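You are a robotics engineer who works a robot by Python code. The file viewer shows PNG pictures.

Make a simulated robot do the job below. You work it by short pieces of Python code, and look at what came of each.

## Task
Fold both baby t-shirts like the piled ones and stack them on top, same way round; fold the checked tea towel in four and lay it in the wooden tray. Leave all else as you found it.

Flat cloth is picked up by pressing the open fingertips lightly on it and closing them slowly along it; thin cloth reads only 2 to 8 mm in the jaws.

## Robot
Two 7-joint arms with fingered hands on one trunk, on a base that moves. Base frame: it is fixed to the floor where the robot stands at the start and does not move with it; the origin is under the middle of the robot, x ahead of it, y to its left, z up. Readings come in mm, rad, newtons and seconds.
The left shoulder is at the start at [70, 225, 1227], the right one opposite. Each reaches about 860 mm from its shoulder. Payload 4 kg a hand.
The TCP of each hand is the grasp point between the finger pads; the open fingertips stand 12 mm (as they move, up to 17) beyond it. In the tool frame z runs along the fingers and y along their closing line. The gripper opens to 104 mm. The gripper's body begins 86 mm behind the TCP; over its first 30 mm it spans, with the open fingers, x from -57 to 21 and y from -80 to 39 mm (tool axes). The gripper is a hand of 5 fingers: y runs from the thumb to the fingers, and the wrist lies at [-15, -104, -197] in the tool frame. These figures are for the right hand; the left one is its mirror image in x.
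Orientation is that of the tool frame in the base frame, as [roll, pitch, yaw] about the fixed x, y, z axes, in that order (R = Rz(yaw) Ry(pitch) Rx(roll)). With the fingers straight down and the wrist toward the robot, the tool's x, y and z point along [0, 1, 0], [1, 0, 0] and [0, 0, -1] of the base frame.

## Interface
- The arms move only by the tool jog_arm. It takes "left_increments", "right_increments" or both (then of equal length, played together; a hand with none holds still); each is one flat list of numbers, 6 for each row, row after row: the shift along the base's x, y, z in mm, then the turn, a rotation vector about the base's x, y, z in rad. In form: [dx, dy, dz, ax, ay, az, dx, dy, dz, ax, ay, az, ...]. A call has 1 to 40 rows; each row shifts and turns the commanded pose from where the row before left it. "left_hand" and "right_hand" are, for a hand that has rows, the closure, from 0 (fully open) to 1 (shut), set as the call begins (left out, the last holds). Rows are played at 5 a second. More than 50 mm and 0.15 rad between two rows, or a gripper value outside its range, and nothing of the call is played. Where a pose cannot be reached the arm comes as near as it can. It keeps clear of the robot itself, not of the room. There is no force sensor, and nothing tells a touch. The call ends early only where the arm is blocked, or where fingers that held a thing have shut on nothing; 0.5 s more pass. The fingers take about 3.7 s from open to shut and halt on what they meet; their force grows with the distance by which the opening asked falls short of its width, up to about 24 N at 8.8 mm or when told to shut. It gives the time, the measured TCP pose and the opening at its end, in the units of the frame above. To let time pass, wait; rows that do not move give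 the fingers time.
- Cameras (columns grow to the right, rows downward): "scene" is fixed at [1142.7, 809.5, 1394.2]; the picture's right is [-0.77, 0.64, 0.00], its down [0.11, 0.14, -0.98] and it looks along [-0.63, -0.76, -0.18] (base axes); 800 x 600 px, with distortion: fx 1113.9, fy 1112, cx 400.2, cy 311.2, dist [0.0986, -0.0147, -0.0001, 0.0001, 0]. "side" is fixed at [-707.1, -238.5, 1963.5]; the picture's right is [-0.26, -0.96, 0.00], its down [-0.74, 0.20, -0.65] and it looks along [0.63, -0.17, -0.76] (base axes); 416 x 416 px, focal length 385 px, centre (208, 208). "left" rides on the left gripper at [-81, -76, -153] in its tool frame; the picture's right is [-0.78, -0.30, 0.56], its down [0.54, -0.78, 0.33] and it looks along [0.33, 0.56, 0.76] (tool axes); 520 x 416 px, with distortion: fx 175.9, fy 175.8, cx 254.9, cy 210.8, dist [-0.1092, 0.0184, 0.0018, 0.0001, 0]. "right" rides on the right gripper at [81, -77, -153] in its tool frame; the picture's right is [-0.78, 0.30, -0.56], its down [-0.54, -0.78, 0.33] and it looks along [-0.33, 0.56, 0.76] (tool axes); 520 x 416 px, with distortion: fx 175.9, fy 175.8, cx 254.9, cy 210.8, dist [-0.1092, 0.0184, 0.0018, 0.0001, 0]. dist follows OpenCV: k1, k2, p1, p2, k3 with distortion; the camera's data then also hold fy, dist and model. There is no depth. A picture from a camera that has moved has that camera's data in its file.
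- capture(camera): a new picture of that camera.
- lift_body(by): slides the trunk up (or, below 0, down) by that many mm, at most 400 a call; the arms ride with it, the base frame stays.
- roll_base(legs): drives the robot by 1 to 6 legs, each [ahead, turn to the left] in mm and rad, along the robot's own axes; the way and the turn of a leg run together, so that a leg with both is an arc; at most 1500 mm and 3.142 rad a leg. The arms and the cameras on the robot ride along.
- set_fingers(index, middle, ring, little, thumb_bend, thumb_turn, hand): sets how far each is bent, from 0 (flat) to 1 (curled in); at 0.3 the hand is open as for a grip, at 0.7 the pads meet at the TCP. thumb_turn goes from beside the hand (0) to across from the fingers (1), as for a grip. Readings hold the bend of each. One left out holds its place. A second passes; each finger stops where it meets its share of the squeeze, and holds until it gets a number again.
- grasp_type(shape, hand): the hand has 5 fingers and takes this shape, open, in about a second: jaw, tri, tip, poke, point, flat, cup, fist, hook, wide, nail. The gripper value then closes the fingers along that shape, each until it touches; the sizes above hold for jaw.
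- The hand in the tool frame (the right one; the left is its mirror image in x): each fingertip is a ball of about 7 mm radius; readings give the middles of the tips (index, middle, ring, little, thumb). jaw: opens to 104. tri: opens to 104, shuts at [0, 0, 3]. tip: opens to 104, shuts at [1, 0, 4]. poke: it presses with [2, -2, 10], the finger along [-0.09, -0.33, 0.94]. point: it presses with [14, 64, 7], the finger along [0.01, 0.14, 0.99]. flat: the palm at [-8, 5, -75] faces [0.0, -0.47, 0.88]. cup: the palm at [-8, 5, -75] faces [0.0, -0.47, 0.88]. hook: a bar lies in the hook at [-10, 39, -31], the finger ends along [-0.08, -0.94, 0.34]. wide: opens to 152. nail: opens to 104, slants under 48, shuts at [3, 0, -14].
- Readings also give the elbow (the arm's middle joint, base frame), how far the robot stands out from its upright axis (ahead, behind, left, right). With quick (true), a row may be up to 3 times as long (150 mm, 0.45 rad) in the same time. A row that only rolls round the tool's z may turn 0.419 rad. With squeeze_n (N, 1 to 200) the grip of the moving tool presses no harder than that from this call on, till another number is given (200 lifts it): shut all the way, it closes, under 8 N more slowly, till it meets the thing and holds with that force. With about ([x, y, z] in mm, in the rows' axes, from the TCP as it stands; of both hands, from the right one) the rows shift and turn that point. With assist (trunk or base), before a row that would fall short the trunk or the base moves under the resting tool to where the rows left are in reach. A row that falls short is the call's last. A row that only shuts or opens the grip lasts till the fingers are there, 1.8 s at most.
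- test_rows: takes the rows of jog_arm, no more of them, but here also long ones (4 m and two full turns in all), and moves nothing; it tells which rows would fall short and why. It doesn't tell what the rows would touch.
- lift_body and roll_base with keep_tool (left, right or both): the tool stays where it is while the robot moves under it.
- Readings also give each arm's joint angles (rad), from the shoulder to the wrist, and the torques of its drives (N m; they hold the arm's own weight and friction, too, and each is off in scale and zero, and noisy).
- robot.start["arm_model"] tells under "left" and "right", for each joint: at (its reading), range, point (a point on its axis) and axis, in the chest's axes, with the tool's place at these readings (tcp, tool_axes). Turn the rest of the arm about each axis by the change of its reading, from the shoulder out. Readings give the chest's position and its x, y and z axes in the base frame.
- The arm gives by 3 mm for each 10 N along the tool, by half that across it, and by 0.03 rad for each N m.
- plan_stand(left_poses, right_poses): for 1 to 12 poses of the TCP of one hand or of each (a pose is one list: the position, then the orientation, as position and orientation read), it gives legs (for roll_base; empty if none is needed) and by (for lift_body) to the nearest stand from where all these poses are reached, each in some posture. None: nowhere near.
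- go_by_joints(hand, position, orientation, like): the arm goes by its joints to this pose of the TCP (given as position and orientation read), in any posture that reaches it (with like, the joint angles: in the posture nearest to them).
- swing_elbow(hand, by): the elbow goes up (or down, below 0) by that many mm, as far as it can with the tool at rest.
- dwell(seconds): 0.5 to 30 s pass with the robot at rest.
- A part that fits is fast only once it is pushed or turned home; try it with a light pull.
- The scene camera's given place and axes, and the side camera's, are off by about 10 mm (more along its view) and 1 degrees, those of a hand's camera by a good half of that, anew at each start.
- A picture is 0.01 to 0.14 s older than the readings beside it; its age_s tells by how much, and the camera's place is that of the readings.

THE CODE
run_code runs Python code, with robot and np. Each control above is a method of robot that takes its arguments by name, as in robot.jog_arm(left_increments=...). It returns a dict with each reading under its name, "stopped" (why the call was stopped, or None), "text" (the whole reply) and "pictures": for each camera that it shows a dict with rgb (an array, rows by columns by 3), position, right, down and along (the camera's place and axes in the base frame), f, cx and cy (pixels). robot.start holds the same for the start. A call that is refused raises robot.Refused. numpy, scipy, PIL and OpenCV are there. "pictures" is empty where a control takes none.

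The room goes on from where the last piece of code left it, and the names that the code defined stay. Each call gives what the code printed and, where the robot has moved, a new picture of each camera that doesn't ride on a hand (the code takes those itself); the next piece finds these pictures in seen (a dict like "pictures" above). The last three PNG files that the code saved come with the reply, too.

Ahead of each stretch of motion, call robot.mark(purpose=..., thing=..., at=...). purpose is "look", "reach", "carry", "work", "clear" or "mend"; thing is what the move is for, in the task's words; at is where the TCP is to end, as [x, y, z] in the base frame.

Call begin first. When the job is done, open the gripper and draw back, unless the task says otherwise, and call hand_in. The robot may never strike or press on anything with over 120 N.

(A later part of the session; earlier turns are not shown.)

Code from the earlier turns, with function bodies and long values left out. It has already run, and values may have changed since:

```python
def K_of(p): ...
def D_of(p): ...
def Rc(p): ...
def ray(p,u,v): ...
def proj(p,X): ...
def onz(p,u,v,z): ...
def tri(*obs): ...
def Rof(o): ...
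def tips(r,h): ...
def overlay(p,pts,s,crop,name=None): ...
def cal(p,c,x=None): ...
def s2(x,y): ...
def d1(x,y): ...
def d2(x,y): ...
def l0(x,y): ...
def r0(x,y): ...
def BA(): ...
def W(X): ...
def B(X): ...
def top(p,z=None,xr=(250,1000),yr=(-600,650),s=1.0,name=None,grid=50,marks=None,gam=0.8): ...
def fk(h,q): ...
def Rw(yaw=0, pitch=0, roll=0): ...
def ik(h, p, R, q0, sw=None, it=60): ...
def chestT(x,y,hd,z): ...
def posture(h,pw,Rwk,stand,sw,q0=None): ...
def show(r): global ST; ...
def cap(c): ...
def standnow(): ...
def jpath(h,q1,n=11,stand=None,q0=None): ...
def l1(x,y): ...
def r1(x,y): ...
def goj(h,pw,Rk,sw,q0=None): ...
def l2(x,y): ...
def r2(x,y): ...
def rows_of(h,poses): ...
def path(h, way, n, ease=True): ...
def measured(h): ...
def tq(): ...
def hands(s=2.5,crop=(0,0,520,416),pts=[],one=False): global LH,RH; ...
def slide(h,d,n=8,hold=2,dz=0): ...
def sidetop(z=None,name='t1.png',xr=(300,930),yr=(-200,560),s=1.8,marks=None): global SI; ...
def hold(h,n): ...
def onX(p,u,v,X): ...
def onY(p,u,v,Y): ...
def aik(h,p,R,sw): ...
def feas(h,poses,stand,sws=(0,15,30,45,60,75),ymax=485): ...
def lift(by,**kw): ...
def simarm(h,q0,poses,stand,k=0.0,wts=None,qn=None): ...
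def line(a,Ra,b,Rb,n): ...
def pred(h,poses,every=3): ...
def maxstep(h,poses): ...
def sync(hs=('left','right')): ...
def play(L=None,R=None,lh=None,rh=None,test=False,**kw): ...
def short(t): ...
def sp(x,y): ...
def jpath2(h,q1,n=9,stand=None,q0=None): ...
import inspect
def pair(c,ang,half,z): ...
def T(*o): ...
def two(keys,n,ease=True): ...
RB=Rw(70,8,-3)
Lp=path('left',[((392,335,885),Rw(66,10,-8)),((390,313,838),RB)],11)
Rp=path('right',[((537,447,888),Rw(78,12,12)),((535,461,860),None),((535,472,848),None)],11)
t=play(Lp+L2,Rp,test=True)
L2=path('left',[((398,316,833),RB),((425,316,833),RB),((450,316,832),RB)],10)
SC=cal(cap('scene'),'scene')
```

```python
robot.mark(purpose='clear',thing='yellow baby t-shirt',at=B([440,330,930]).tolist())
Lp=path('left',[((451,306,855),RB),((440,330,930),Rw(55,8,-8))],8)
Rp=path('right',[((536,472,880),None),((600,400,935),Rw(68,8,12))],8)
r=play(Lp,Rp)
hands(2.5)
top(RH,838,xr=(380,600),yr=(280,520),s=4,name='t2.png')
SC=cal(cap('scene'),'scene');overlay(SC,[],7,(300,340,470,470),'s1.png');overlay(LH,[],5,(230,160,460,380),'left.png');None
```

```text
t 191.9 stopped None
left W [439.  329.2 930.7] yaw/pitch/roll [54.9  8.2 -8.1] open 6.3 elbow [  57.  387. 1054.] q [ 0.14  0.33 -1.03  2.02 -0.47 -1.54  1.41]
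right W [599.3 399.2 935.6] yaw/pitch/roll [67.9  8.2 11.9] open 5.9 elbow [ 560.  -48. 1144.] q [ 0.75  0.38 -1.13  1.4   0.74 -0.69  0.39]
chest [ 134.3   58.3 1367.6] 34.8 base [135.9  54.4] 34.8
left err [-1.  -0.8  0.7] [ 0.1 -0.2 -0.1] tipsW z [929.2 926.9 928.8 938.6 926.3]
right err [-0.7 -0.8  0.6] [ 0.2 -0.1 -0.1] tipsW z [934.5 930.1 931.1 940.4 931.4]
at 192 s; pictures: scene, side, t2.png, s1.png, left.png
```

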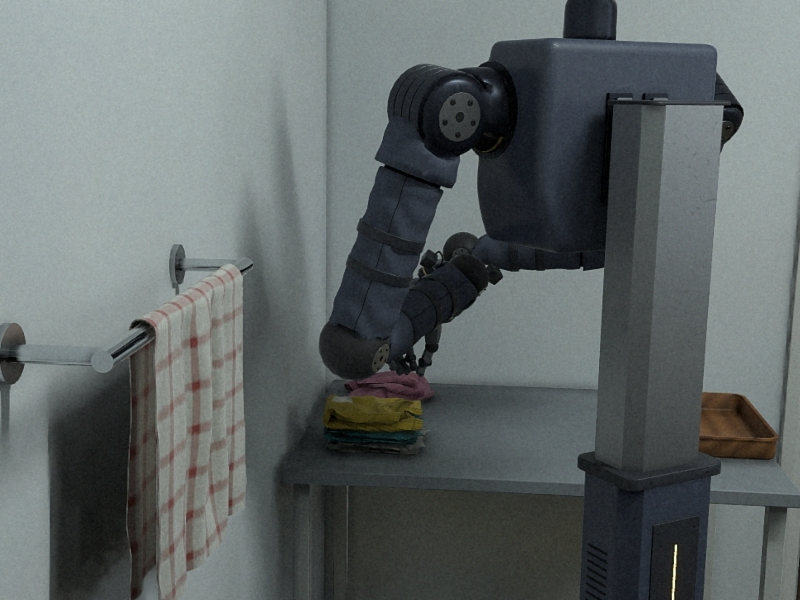

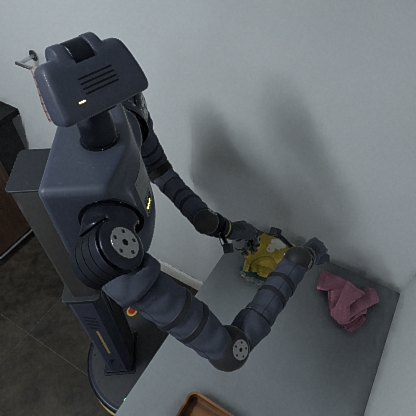

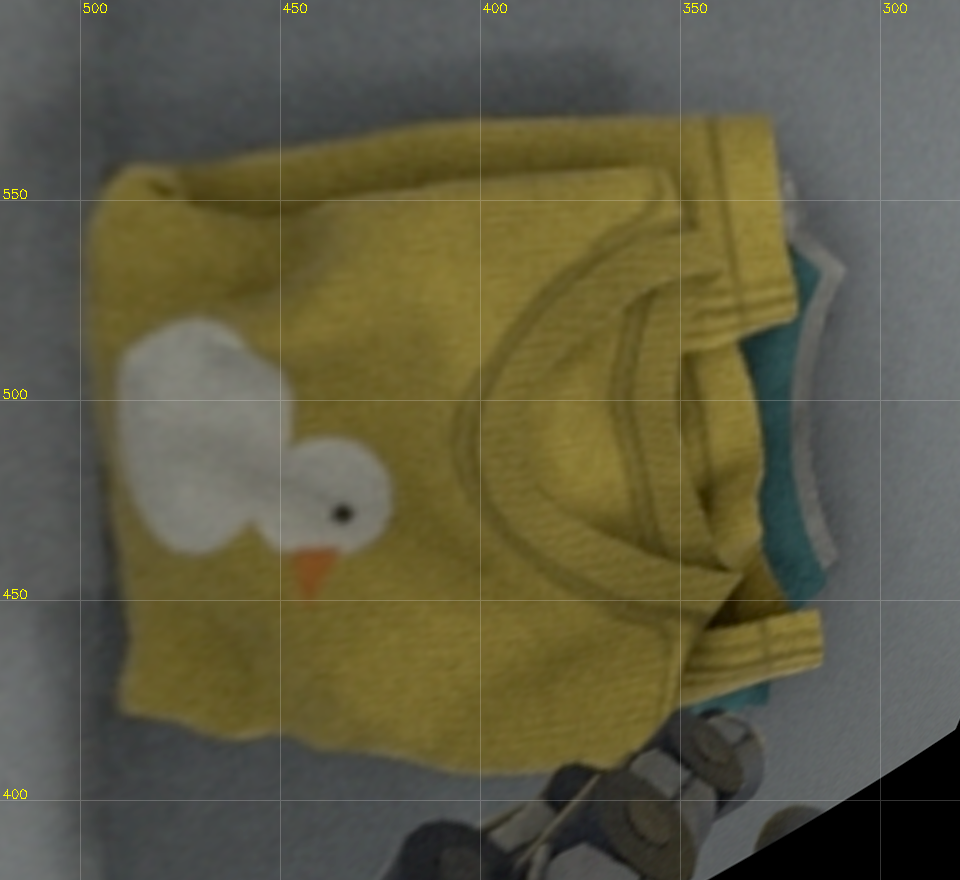

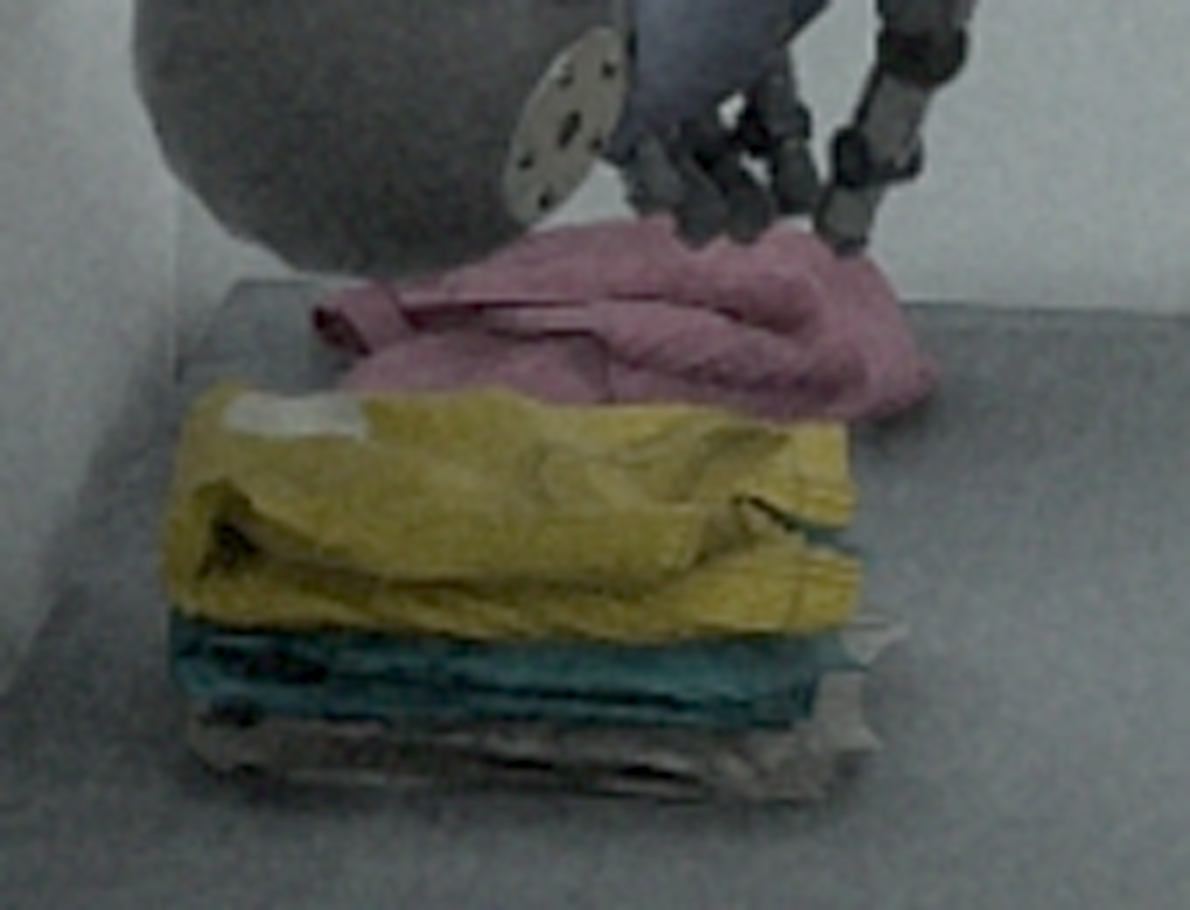

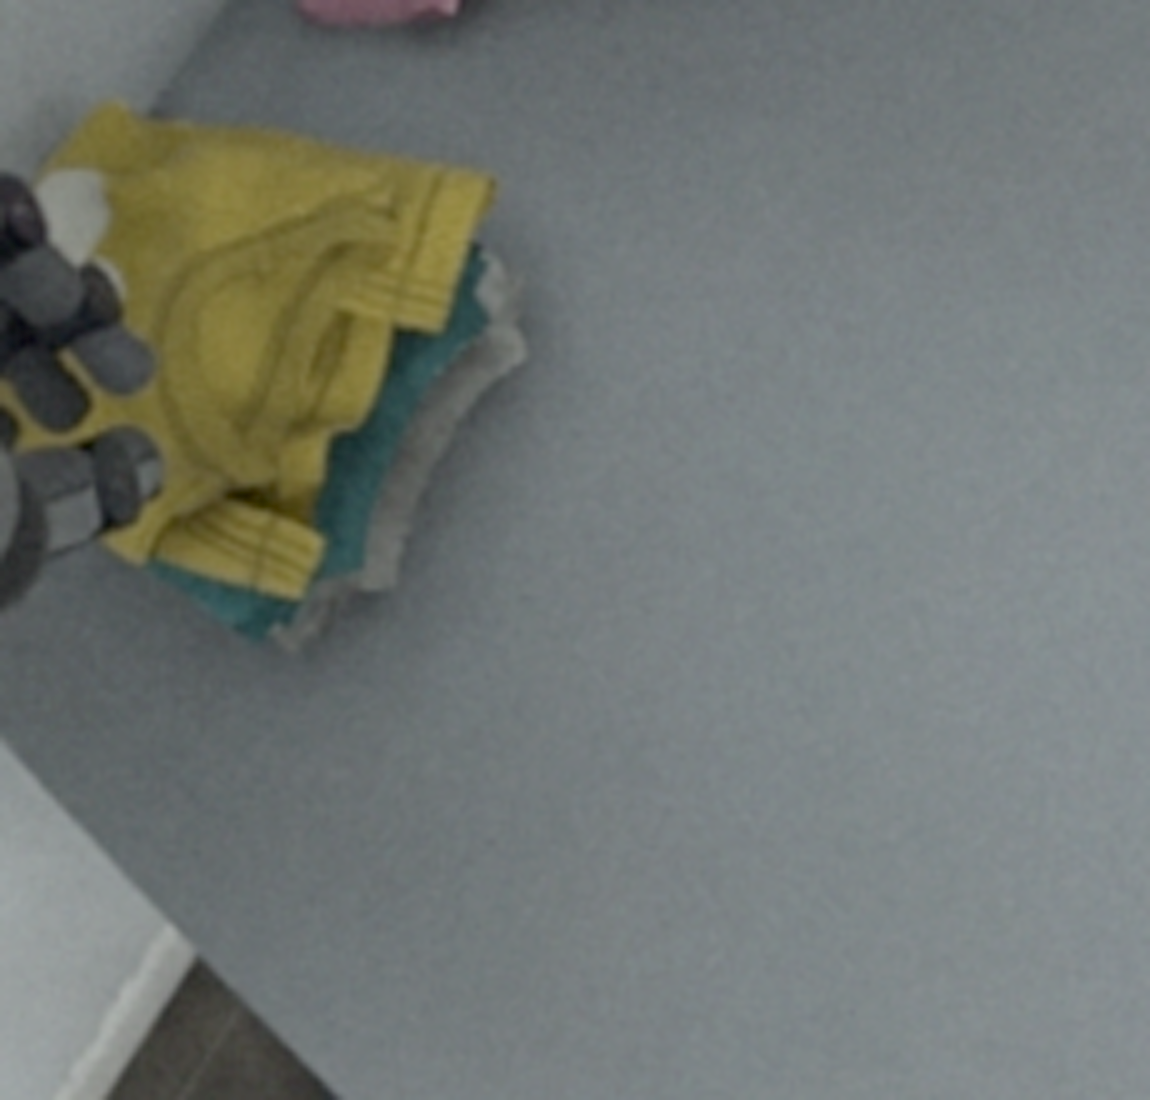

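```python
overlay(RH,[],2.5,(0,0,520,416),'right.png')
top(LH,805,xr=(630,900),yr=(270,540),s=4,name='t1.png')
sidetop(805,xr=(630,900),yr=(270,540),s=4,name='t2.png');None
```

```text
at 192 s; pictures: right.png, t1.png, t2.png
```

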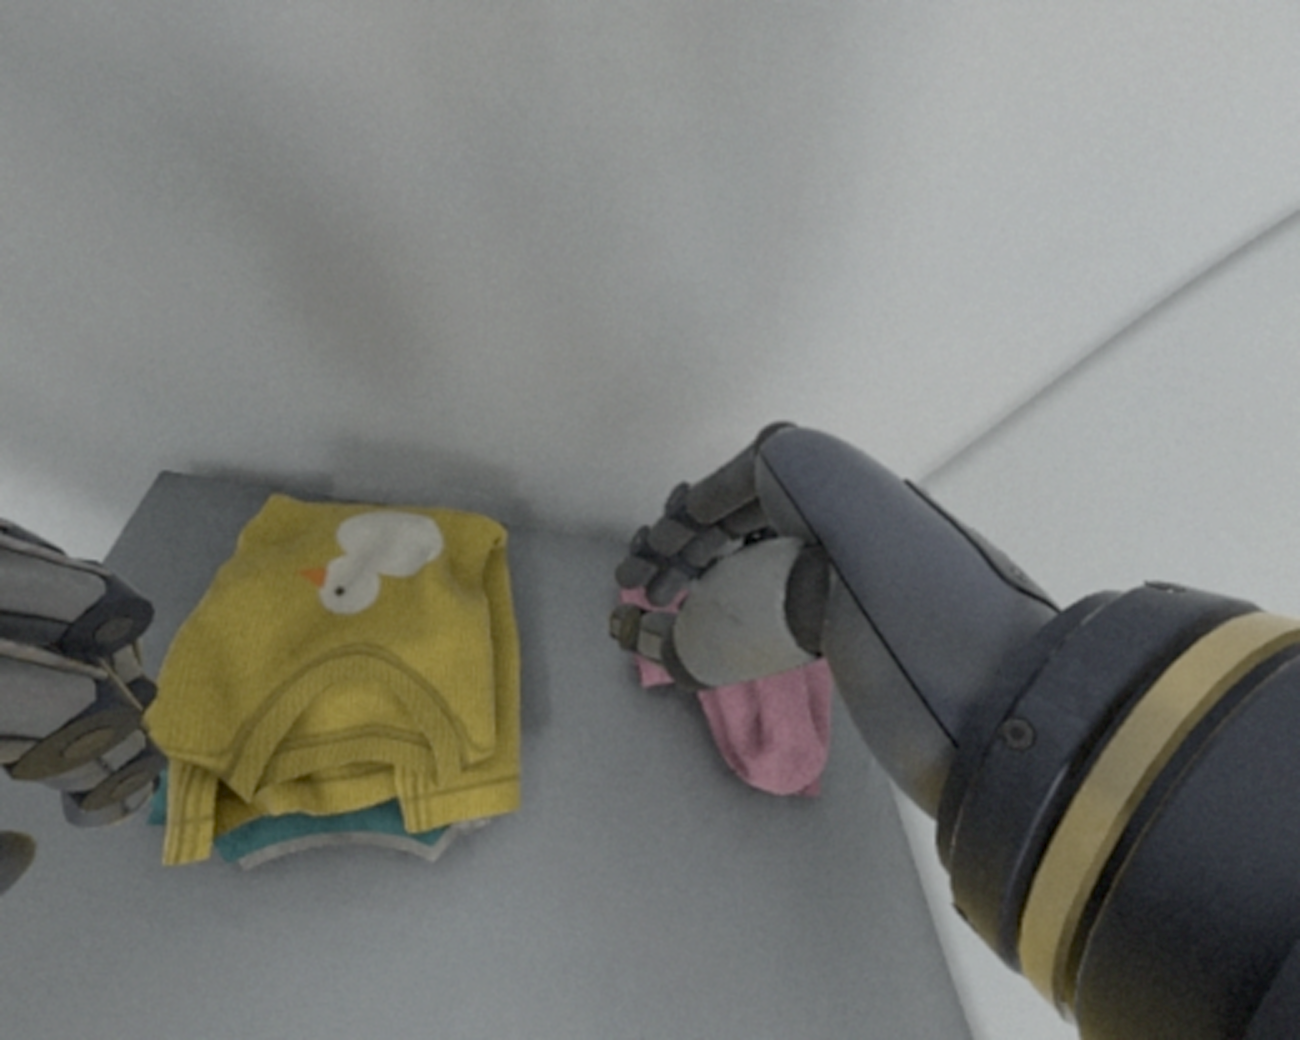

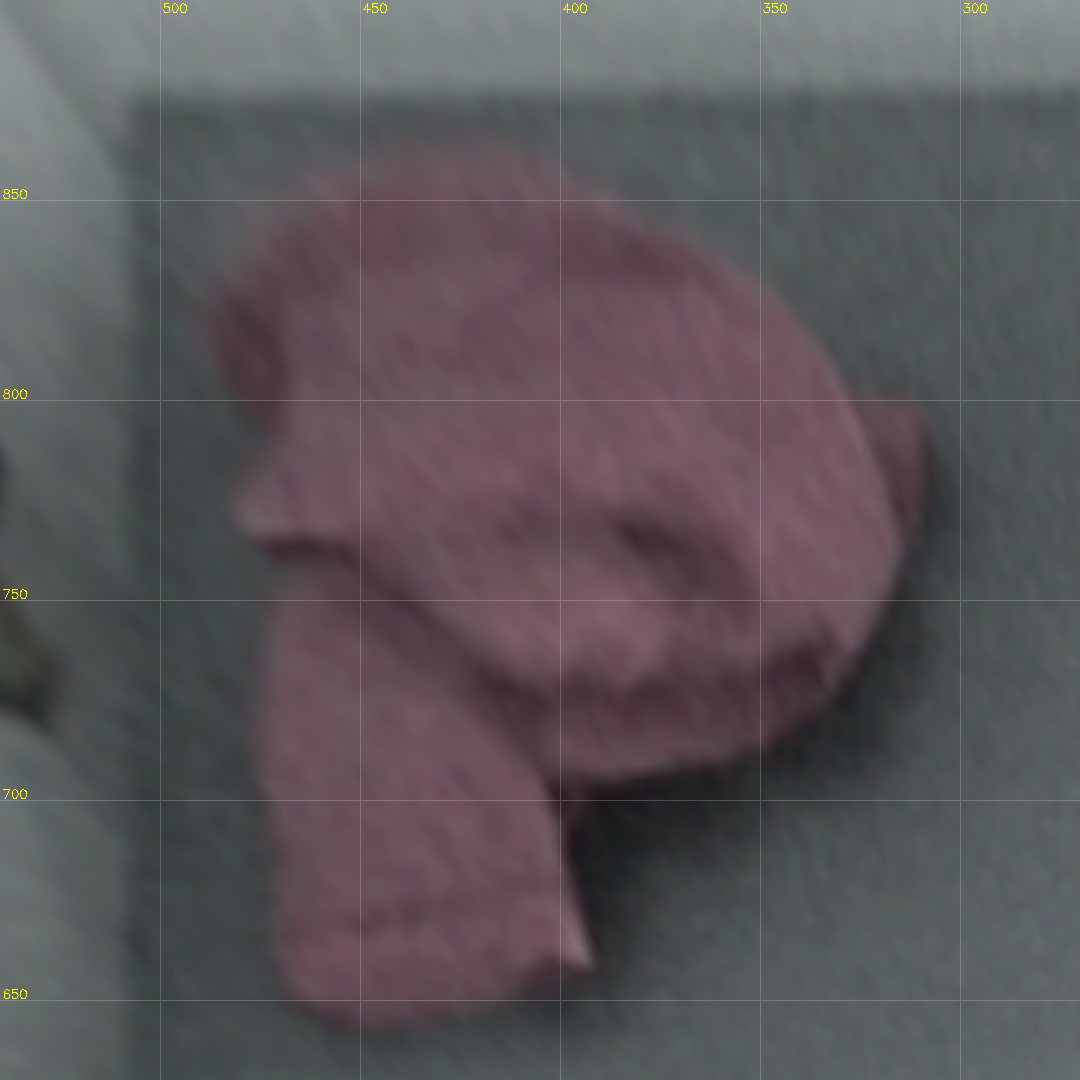

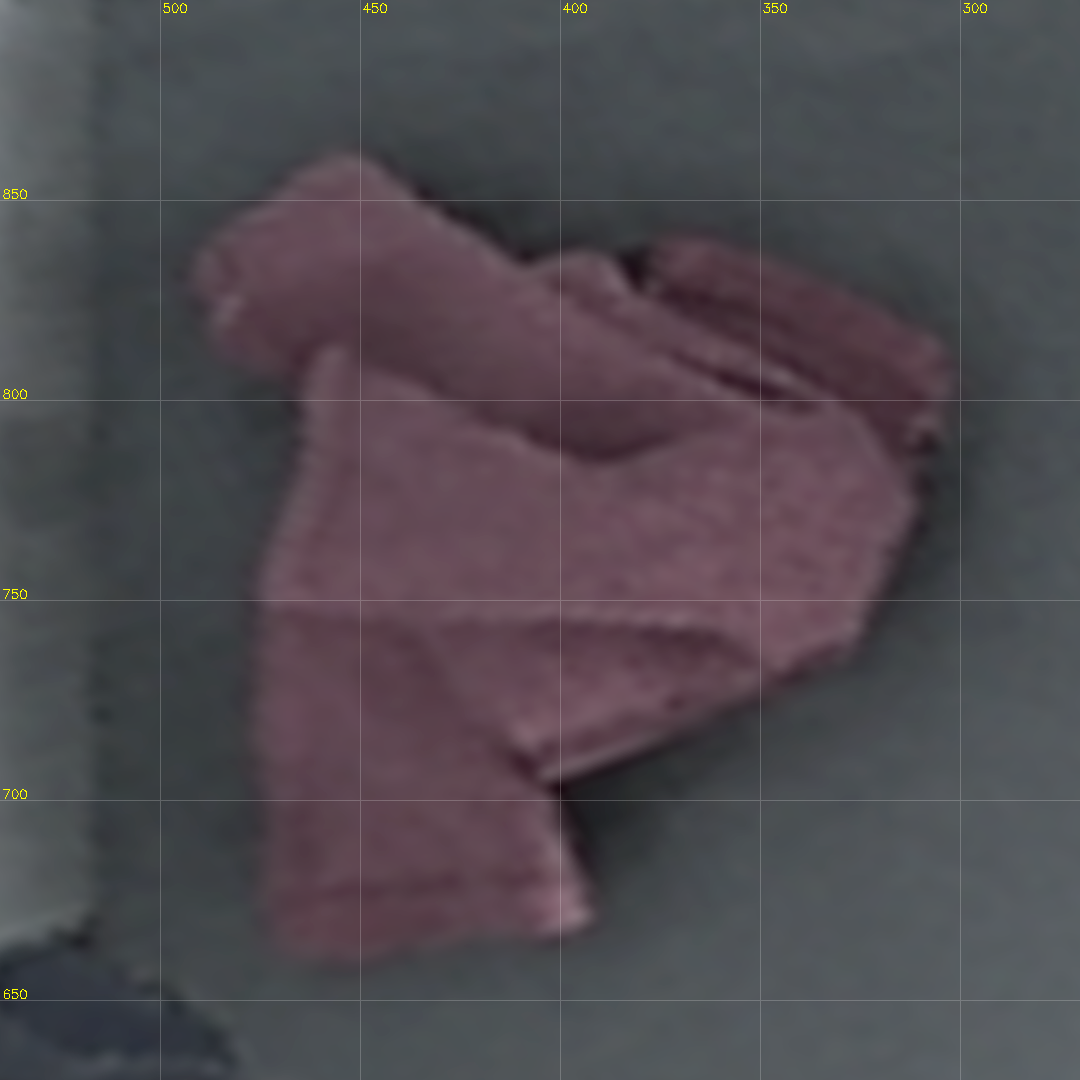

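```python
robot.mark(purpose='reach',thing='pink baby t-shirt',at=B([690,455,795]).tolist())
Lp=path('left',[((520,380,985),Rw(38,12,-5)),((640,430,1000),Rw(20,18,0))],11)
Rp=path('right',[((700,330,975),Rw(55,12,6)),((790,260,1000),Rw(40,18,0))],11)
pred('left',Lp,4);pred('right',Rp,4);print(maxstep('left',Lp),maxstep('right',Rp))
print(feas('left',[((690,455,795),Rw(20,15,0)),((690,455,795),Rw(40,15,0))],(134,58,35,1260)),feas('right',[((815,330,795),Rw(40,15,0)),((815,330,795),Rw(0,15,0)),((815,330,795),Rw(70,15,0))],(134,58,35,1260)))
t=play(Lp,Rp,test=True)
if 'every row is in reach' in t:
    r=play(Lp,Rp,lh=0.6,rh=0.6)
    r=lift(-110)
    hands(2.5)
```

```text
left 3 [497. 367. 976.] E [  99.  431. 1074.] [ 0.33  0.36 -0.97  2.01 -0.24 -1.45  1.19]
    left 7 [587. 410. 997.] E [ 152.  466. 1107.] [ 0.56  0.35 -0.97  1.76 -0.03 -1.17  0.96]
    left 10 [ 640.  430. 1000.] E [ 187.  473. 1127.] [ 0.68  0.31 -0.99  1.56  0.07 -0.98  0.83]
    right 3 [663. 356. 962.] E [ 570.  -88. 1151.] [ 0.72  0.5  -1.04  1.51  0.6  -0.75  0.53]
    right 7 [747. 294. 989.] E [ 571. -130. 1157.] [ 0.67  0.62 -0.92  1.59  0.38 -0.81  0.71]
    right 10 [ 790.  260. 1000.] E [ 568. -146. 1157.] [ 0.63  0.66 -0.85  1.6   0.25 -0.83  0.81]
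(np.float64(26.0), np.float64(0.073)) (np.float64(27.7), np.float64(0.076))
XXXXXX oXXXXX XXXXXX XXXXXX XXXXXX
every row is in reach
left fingertips at the last pose, as now bent (base frame): [[-165.0, -760.0, 999.0], [-150.0, -768.0, 1000.0], [-134.0, -775.0, 1004.0], [-120.0, -780.0, 1016.0], [-151.0, -746.0, 994.0]]
right fingertips at the last pose, as now bent (base frame): [[-377.0, -749.0, 1000.0], [-394.0, -747.0, 1000.0], [-410.0, -744.0, 1004.0], [-424.0, -742.0, 1016.0], [-381.0, -729.0, 995.0]]
t 194.6 stopped None
left W [ 639.2  429.  1000.5] yaw/pitch/roll [19.9 18.2  0.2] open 42.8 elbow [ 185.  475. 1128.] q [ 0.69  0.32 -1.    1.57  0.07 -0.98  0.84]
right W [ 789.7  258.3 1001.1] yaw/pitch/roll [40.2 17.9 -0.2] open 41.8 elbow [ 569. -147. 1158.] q [ 0.63  0.66 -0.85  1.61  0.25 -0.84  0.8 ]
chest [ 134.5   58.  1367. ] 34.8 base [135.9  54.4] 34.8
left err [-0.8 -1.   0.5] [ 0.2 -0.1 -0.1] tipsW z [1005.3 1004.9 1009.2 1021.6  988.7]
right err [-0.3 -1.7  1.1] [-0.2 -0.   0.1] tipsW z [1005.7 1004.9 1009.5 1022.   988.9]
t 196.5 stopped None
left W [639.  429.1 891.5] yaw/pitch/roll [20.  18.3  0.1] open 42.8 elbow [ 185.  475. 1019.] q [ 0.69  0.32 -1.    1.57  0.07 -0.98  0.85]
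right W [789.6 258.5 891.8] yaw/pitch/roll [40.2 18.  -0.2] open 41.8 elbow [ 569. -147. 1048.] q [ 0.63  0.66 -0.85  1.6   0.25 -0.84  0.8 ]
chest [ 134.    57.9 1257.9] 34.8 base [135.9  54.4] 34.8
at 196 s; pictures: scene, side, left.png, right.png
```

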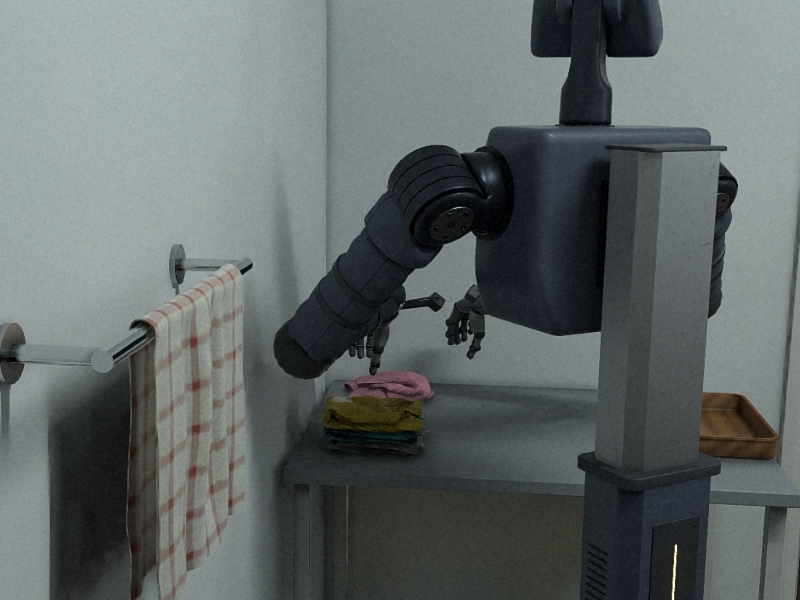

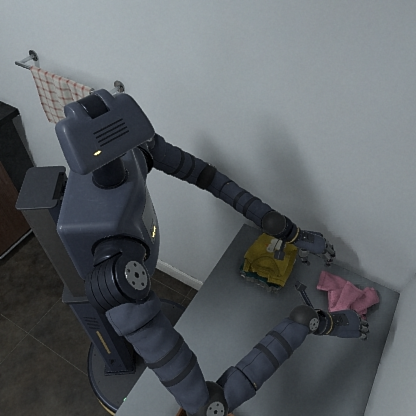

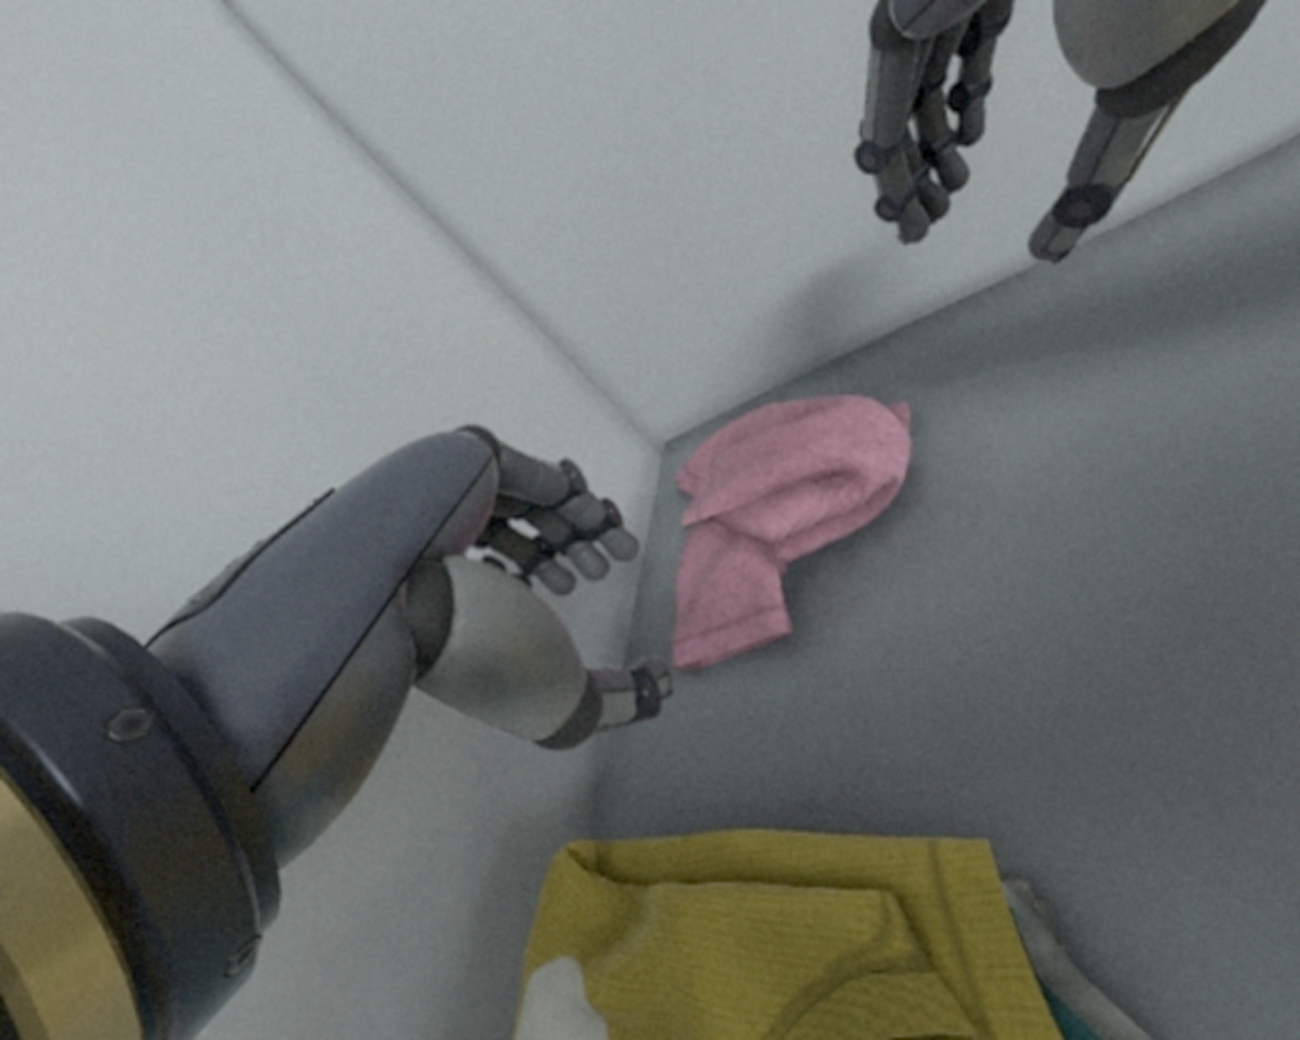

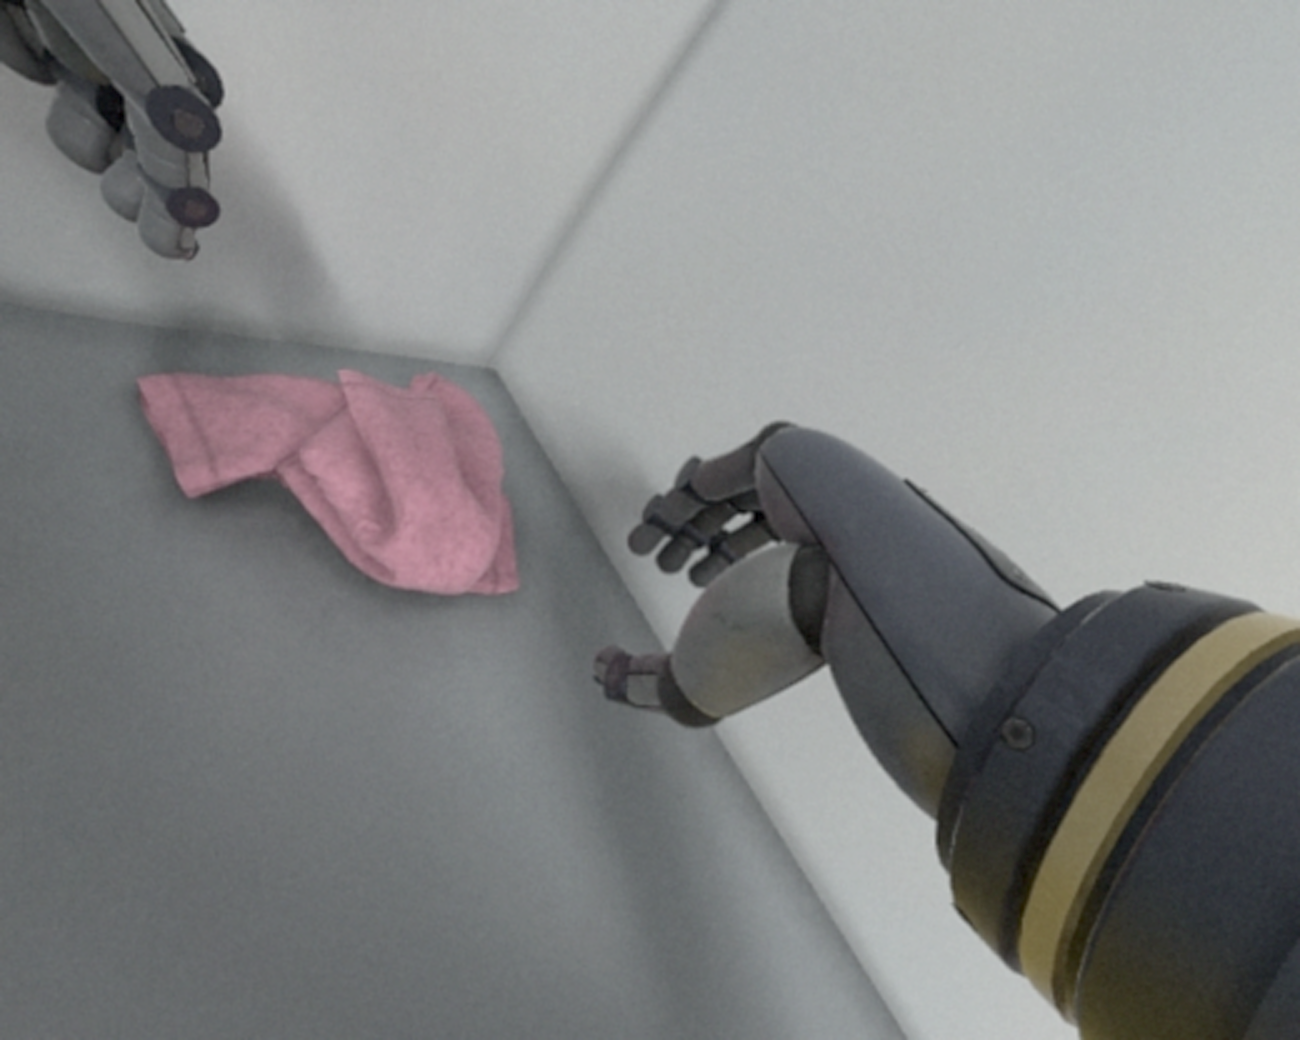

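```python
for n,a,b in [('cuffTop',(673,665),(138,381)),('cuffBot',(790,630),(190,497)),('hemC',(683,524),(340,370)),('Bcorner',(908,405),(517,589)),('armpit',(778,548),(281,463))]:
    print(n,T((LH,a[0]/2.5,a[1]/2.5),(RH,b[0]/2.5,b[1]/2.5)))
top(LH,793,xr=(630,900),yr=(270,540),s=4,name='t1.png');top(RH,793,xr=(630,900),yr=(270,540),s=4,name='t2.png')
RA=Rw(55,3,-10);gA=np.array([704,469,792.5])
Lp=path('left',[(gA+[-5,-3,35],RA),(gA,RA)],10);pred('left',Lp,5);print(maxstep('left',Lp))
```

```text
cuffTop (array([663.5, 485.3, 782.3]), [1.3, 1.3])
cuffBot (array([672.9, 403.8, 786.7]), [0.5, 0.5])
hemC (array([752.7, 467.2, 815. ]), [0.1, 0.1])
Bcorner (array([820.3, 313. , 783.3]), [0.3, 0.3])
armpit (array([705.6, 395.2, 819. ]), [0.4, 0.4])
    left 4 [681. 455. 866.] E [ 245.  433. 1027.] [ 0.76  0.11 -0.9   1.22  0.03 -1.07  1.04]
    left 9 [704. 469. 792.] E [ 296.  388. 1049.] [ 0.84 -0.1  -0.85  0.69 -0.04 -0.91  1.25]
(np.float64(18.5), np.float64(0.096))
at 196 s; pictures: t1.png, t2.png
```

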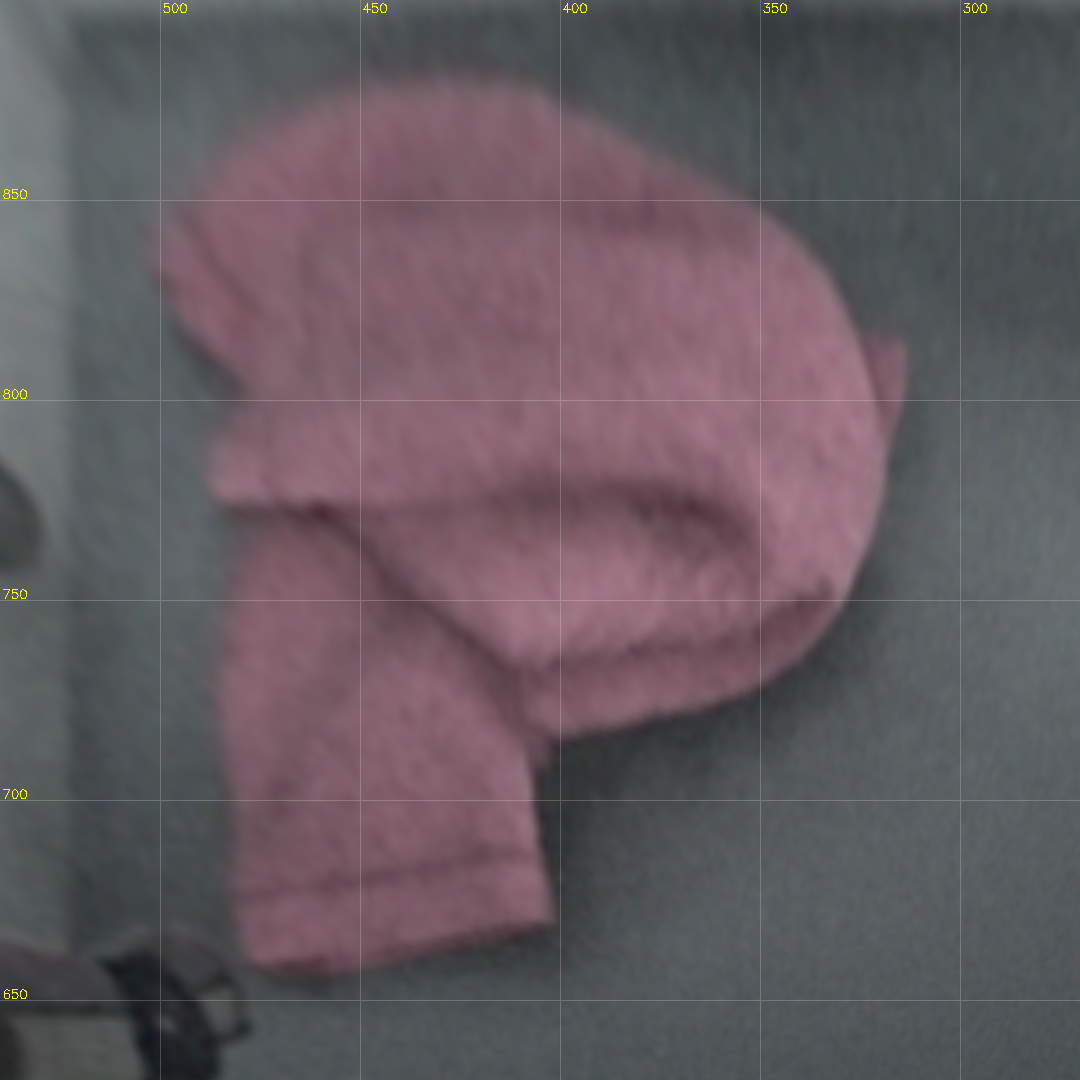

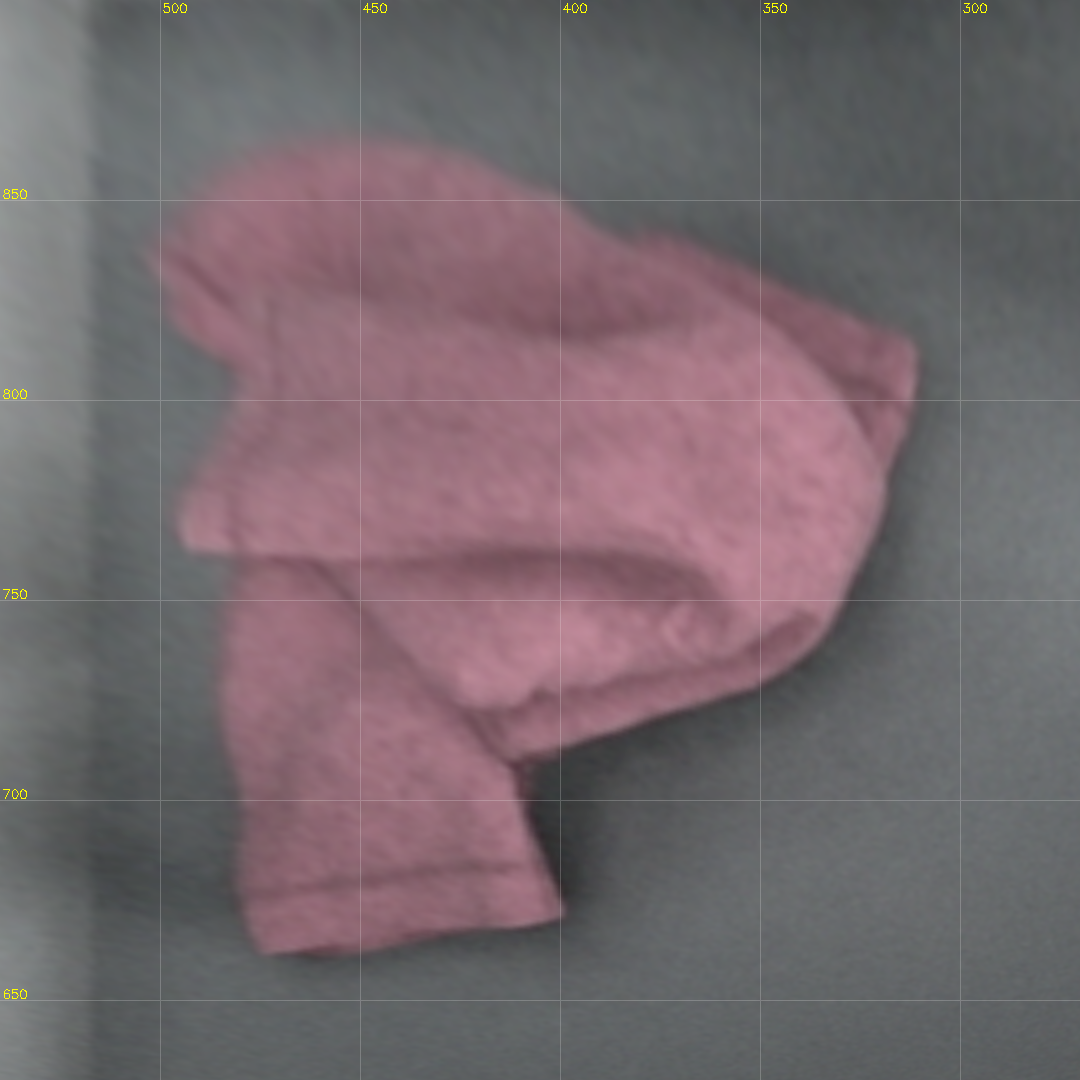

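```python
RA=Rw(52,4,-8);gA=np.array([704,470,793.])
Lp=path('left',[(gA+[-4,-3,32],RA),(gA,RA)],10)
r=play(Lp,lh=0.645);tq()
hands(3,crop=(120,100,400,350),one=False)
SC=cal(cap('scene'),'scene');overlay(SC,[],7,(300,320,470,450),'s1.png');None
```

```text
t 198.9 stopped None
left W [703.  468.8 796. ] yaw/pitch/roll [51.7  4.2 -8.1] open 37.8 elbow [ 296.  406. 1059.] q [ 0.89 -0.04 -1.05  0.72  0.1  -0.91  1.28]
right W [789.  258.1 891.5] yaw/pitch/roll [40.2 17.9 -0.2] open 41.8 elbow [ 568. -146. 1048.] q [ 0.63  0.66 -0.85  1.6   0.25 -0.84  0.8 ]
chest [ 133.5   57.2 1258.2] 34.8 base [135.9  54.4] 34.8
left err [-1.  -1.2  3. ] [ 0.1 -0.2 -0.3] tipsW z [795.3 791.9 794.3 803.2 791.2]
right err [-1.  -1.9  1.5] [-0.2 -0.   0.1] tipsW z [896.1 895.3 899.9 912.4 879.3]
tq [13.94, -2.42, 2.66, 4.41, -0.4, 0.4, -0.14] [13.22, 3.37, 6.35, 4.13, -0.56, 0.67, -0.04]
at 199 s; pictures: scene, side, left.png, right.png, s1.png
```

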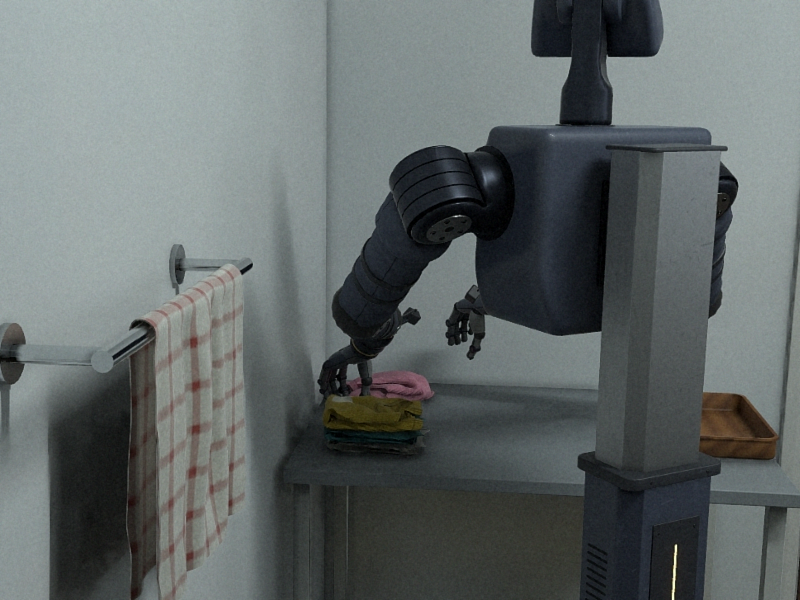

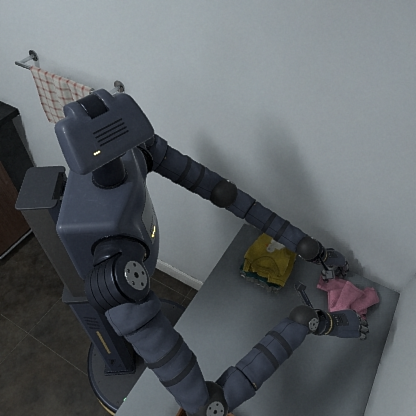

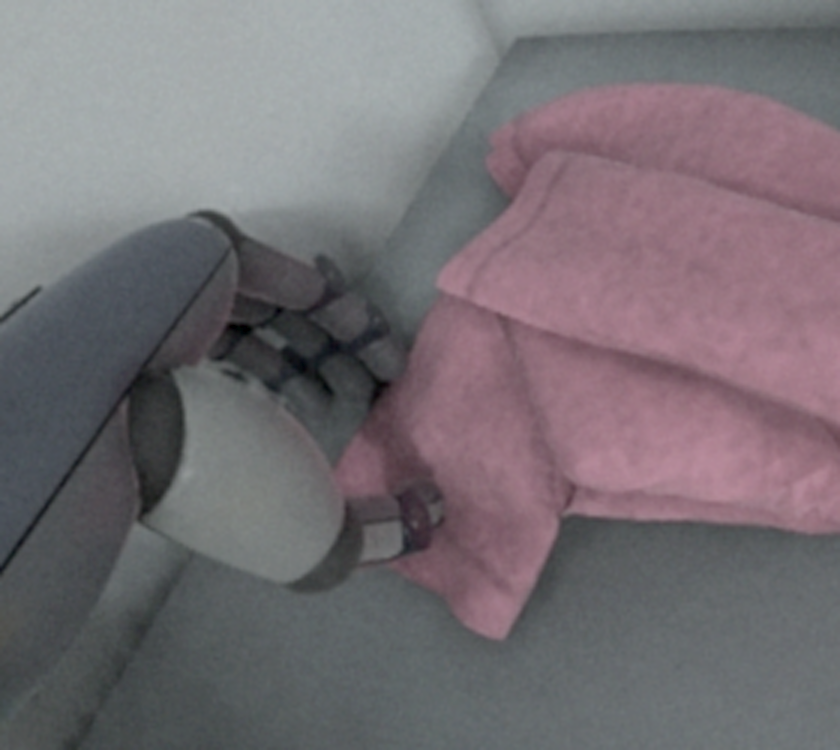

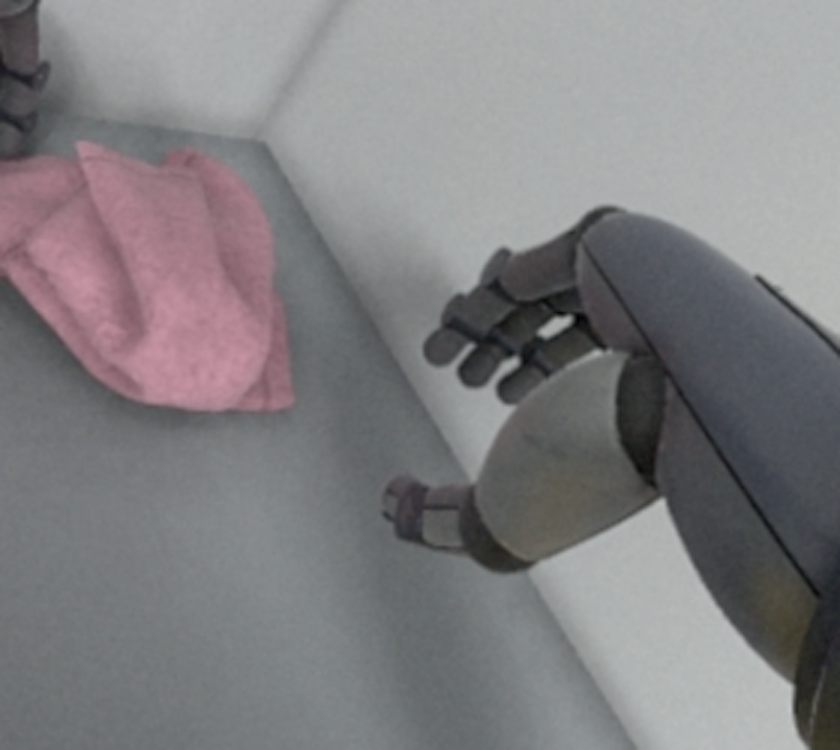

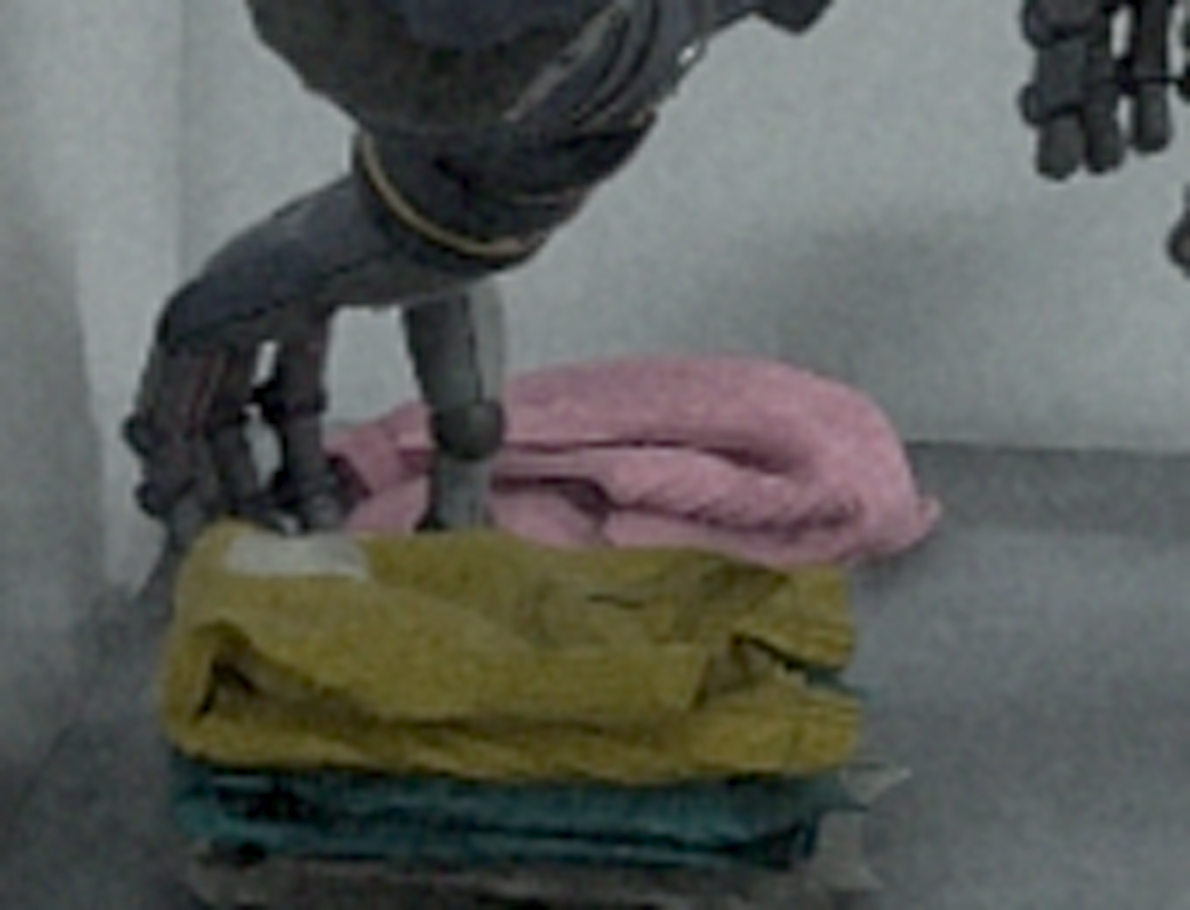

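```python
r=play(slide('left',-16,8,2,dz=0.5),lh=1.0)
robot.mark(purpose='work',thing='pink baby t-shirt',at=B([650,360,1000]).tolist())
Lp=path('left',[((690,450,850),Rw(48,8,-8)),((672,410,930),Rw(40,14,-6)),((650,360,1000),Rw(30,20,-4))],12)
Rp=path('right',[((790,170,900),Rw(40,15,0))],12)
pred('left',Lp,4)
r=play(Lp,Rp)
hands(2.5);sidetop(800,xr=(550,930),yr=(150,540),s=2.5);None
```

```text
t 201.4 stopped None
left W [692.6 457.3 795.1] yaw/pitch/roll [51.7  4.1 -8. ] open 0.0 elbow [ 284.  415. 1051.] q [ 0.87 -0.   -1.1   0.83  0.1  -0.97  1.34]
right W [789.3 258.5 890.9] yaw/pitch/roll [40.2 17.9 -0.2] open 41.8 elbow [ 568. -146. 1048.] q [ 0.63  0.66 -0.85  1.6   0.25 -0.84  0.8 ]
chest [ 134.1   57.8 1257.8] 34.8 base [135.9  54.4] 34.8
left err [-1.5 -0.1  1.6] [ 0.1 -0.1 -0.3] tipsW z [791.5 789.7 791.5 801.1 791.7]
right err [-0.7 -1.5  0.9] [-0.2 -0.   0.1] tipsW z [895.5 894.7 899.3 911.8 878.7]
    left 3 [688. 447. 862.] E [ 264.  446. 1053.] [ 0.87  0.11 -1.11  1.15  0.1  -1.12  1.29]
    left 7 [668. 401. 945.] E [ 251.  470. 1061.] [ 0.9   0.2  -1.14  1.52  0.08 -1.31  1.23]
    left 11 [ 650.  360. 1000.] E [ 250.  480. 1070.] [ 0.93  0.22 -1.17  1.74  0.08 -1.39  1.17]
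t 204.3 stopped None
left W [ 648.5  358.9 1000.6] yaw/pitch/roll [30.1 19.9 -4.1] open 0.0 elbow [ 251.  484. 1074.] q [ 0.95  0.23 -1.19  1.75  0.09 -1.4   1.19]
right W [789.5 168.9 900.5] yaw/pitch/roll [40.2 15.1 -0.1] open 41.8 elbow [ 563. -227. 1083.] q [ 0.53  0.92 -0.8   1.77  0.41 -0.8   0.78]
chest [ 134.3   58.  1257.8] 34.8 base [135.9  54.4] 34.8
left err [-1.5 -1.1  0.6] [-0.1  0.   0.1] tipsW z [ 998.2  997.4  998.9 1009.5  994.6]
right err [-0.5 -1.1  0.5] [-0.  -0.2  0.2] tipsW z [903.8 903.  907.6 920.2 889.6]
at 205 s; pictures: scene, side, left.png, right.png, t1.png
```

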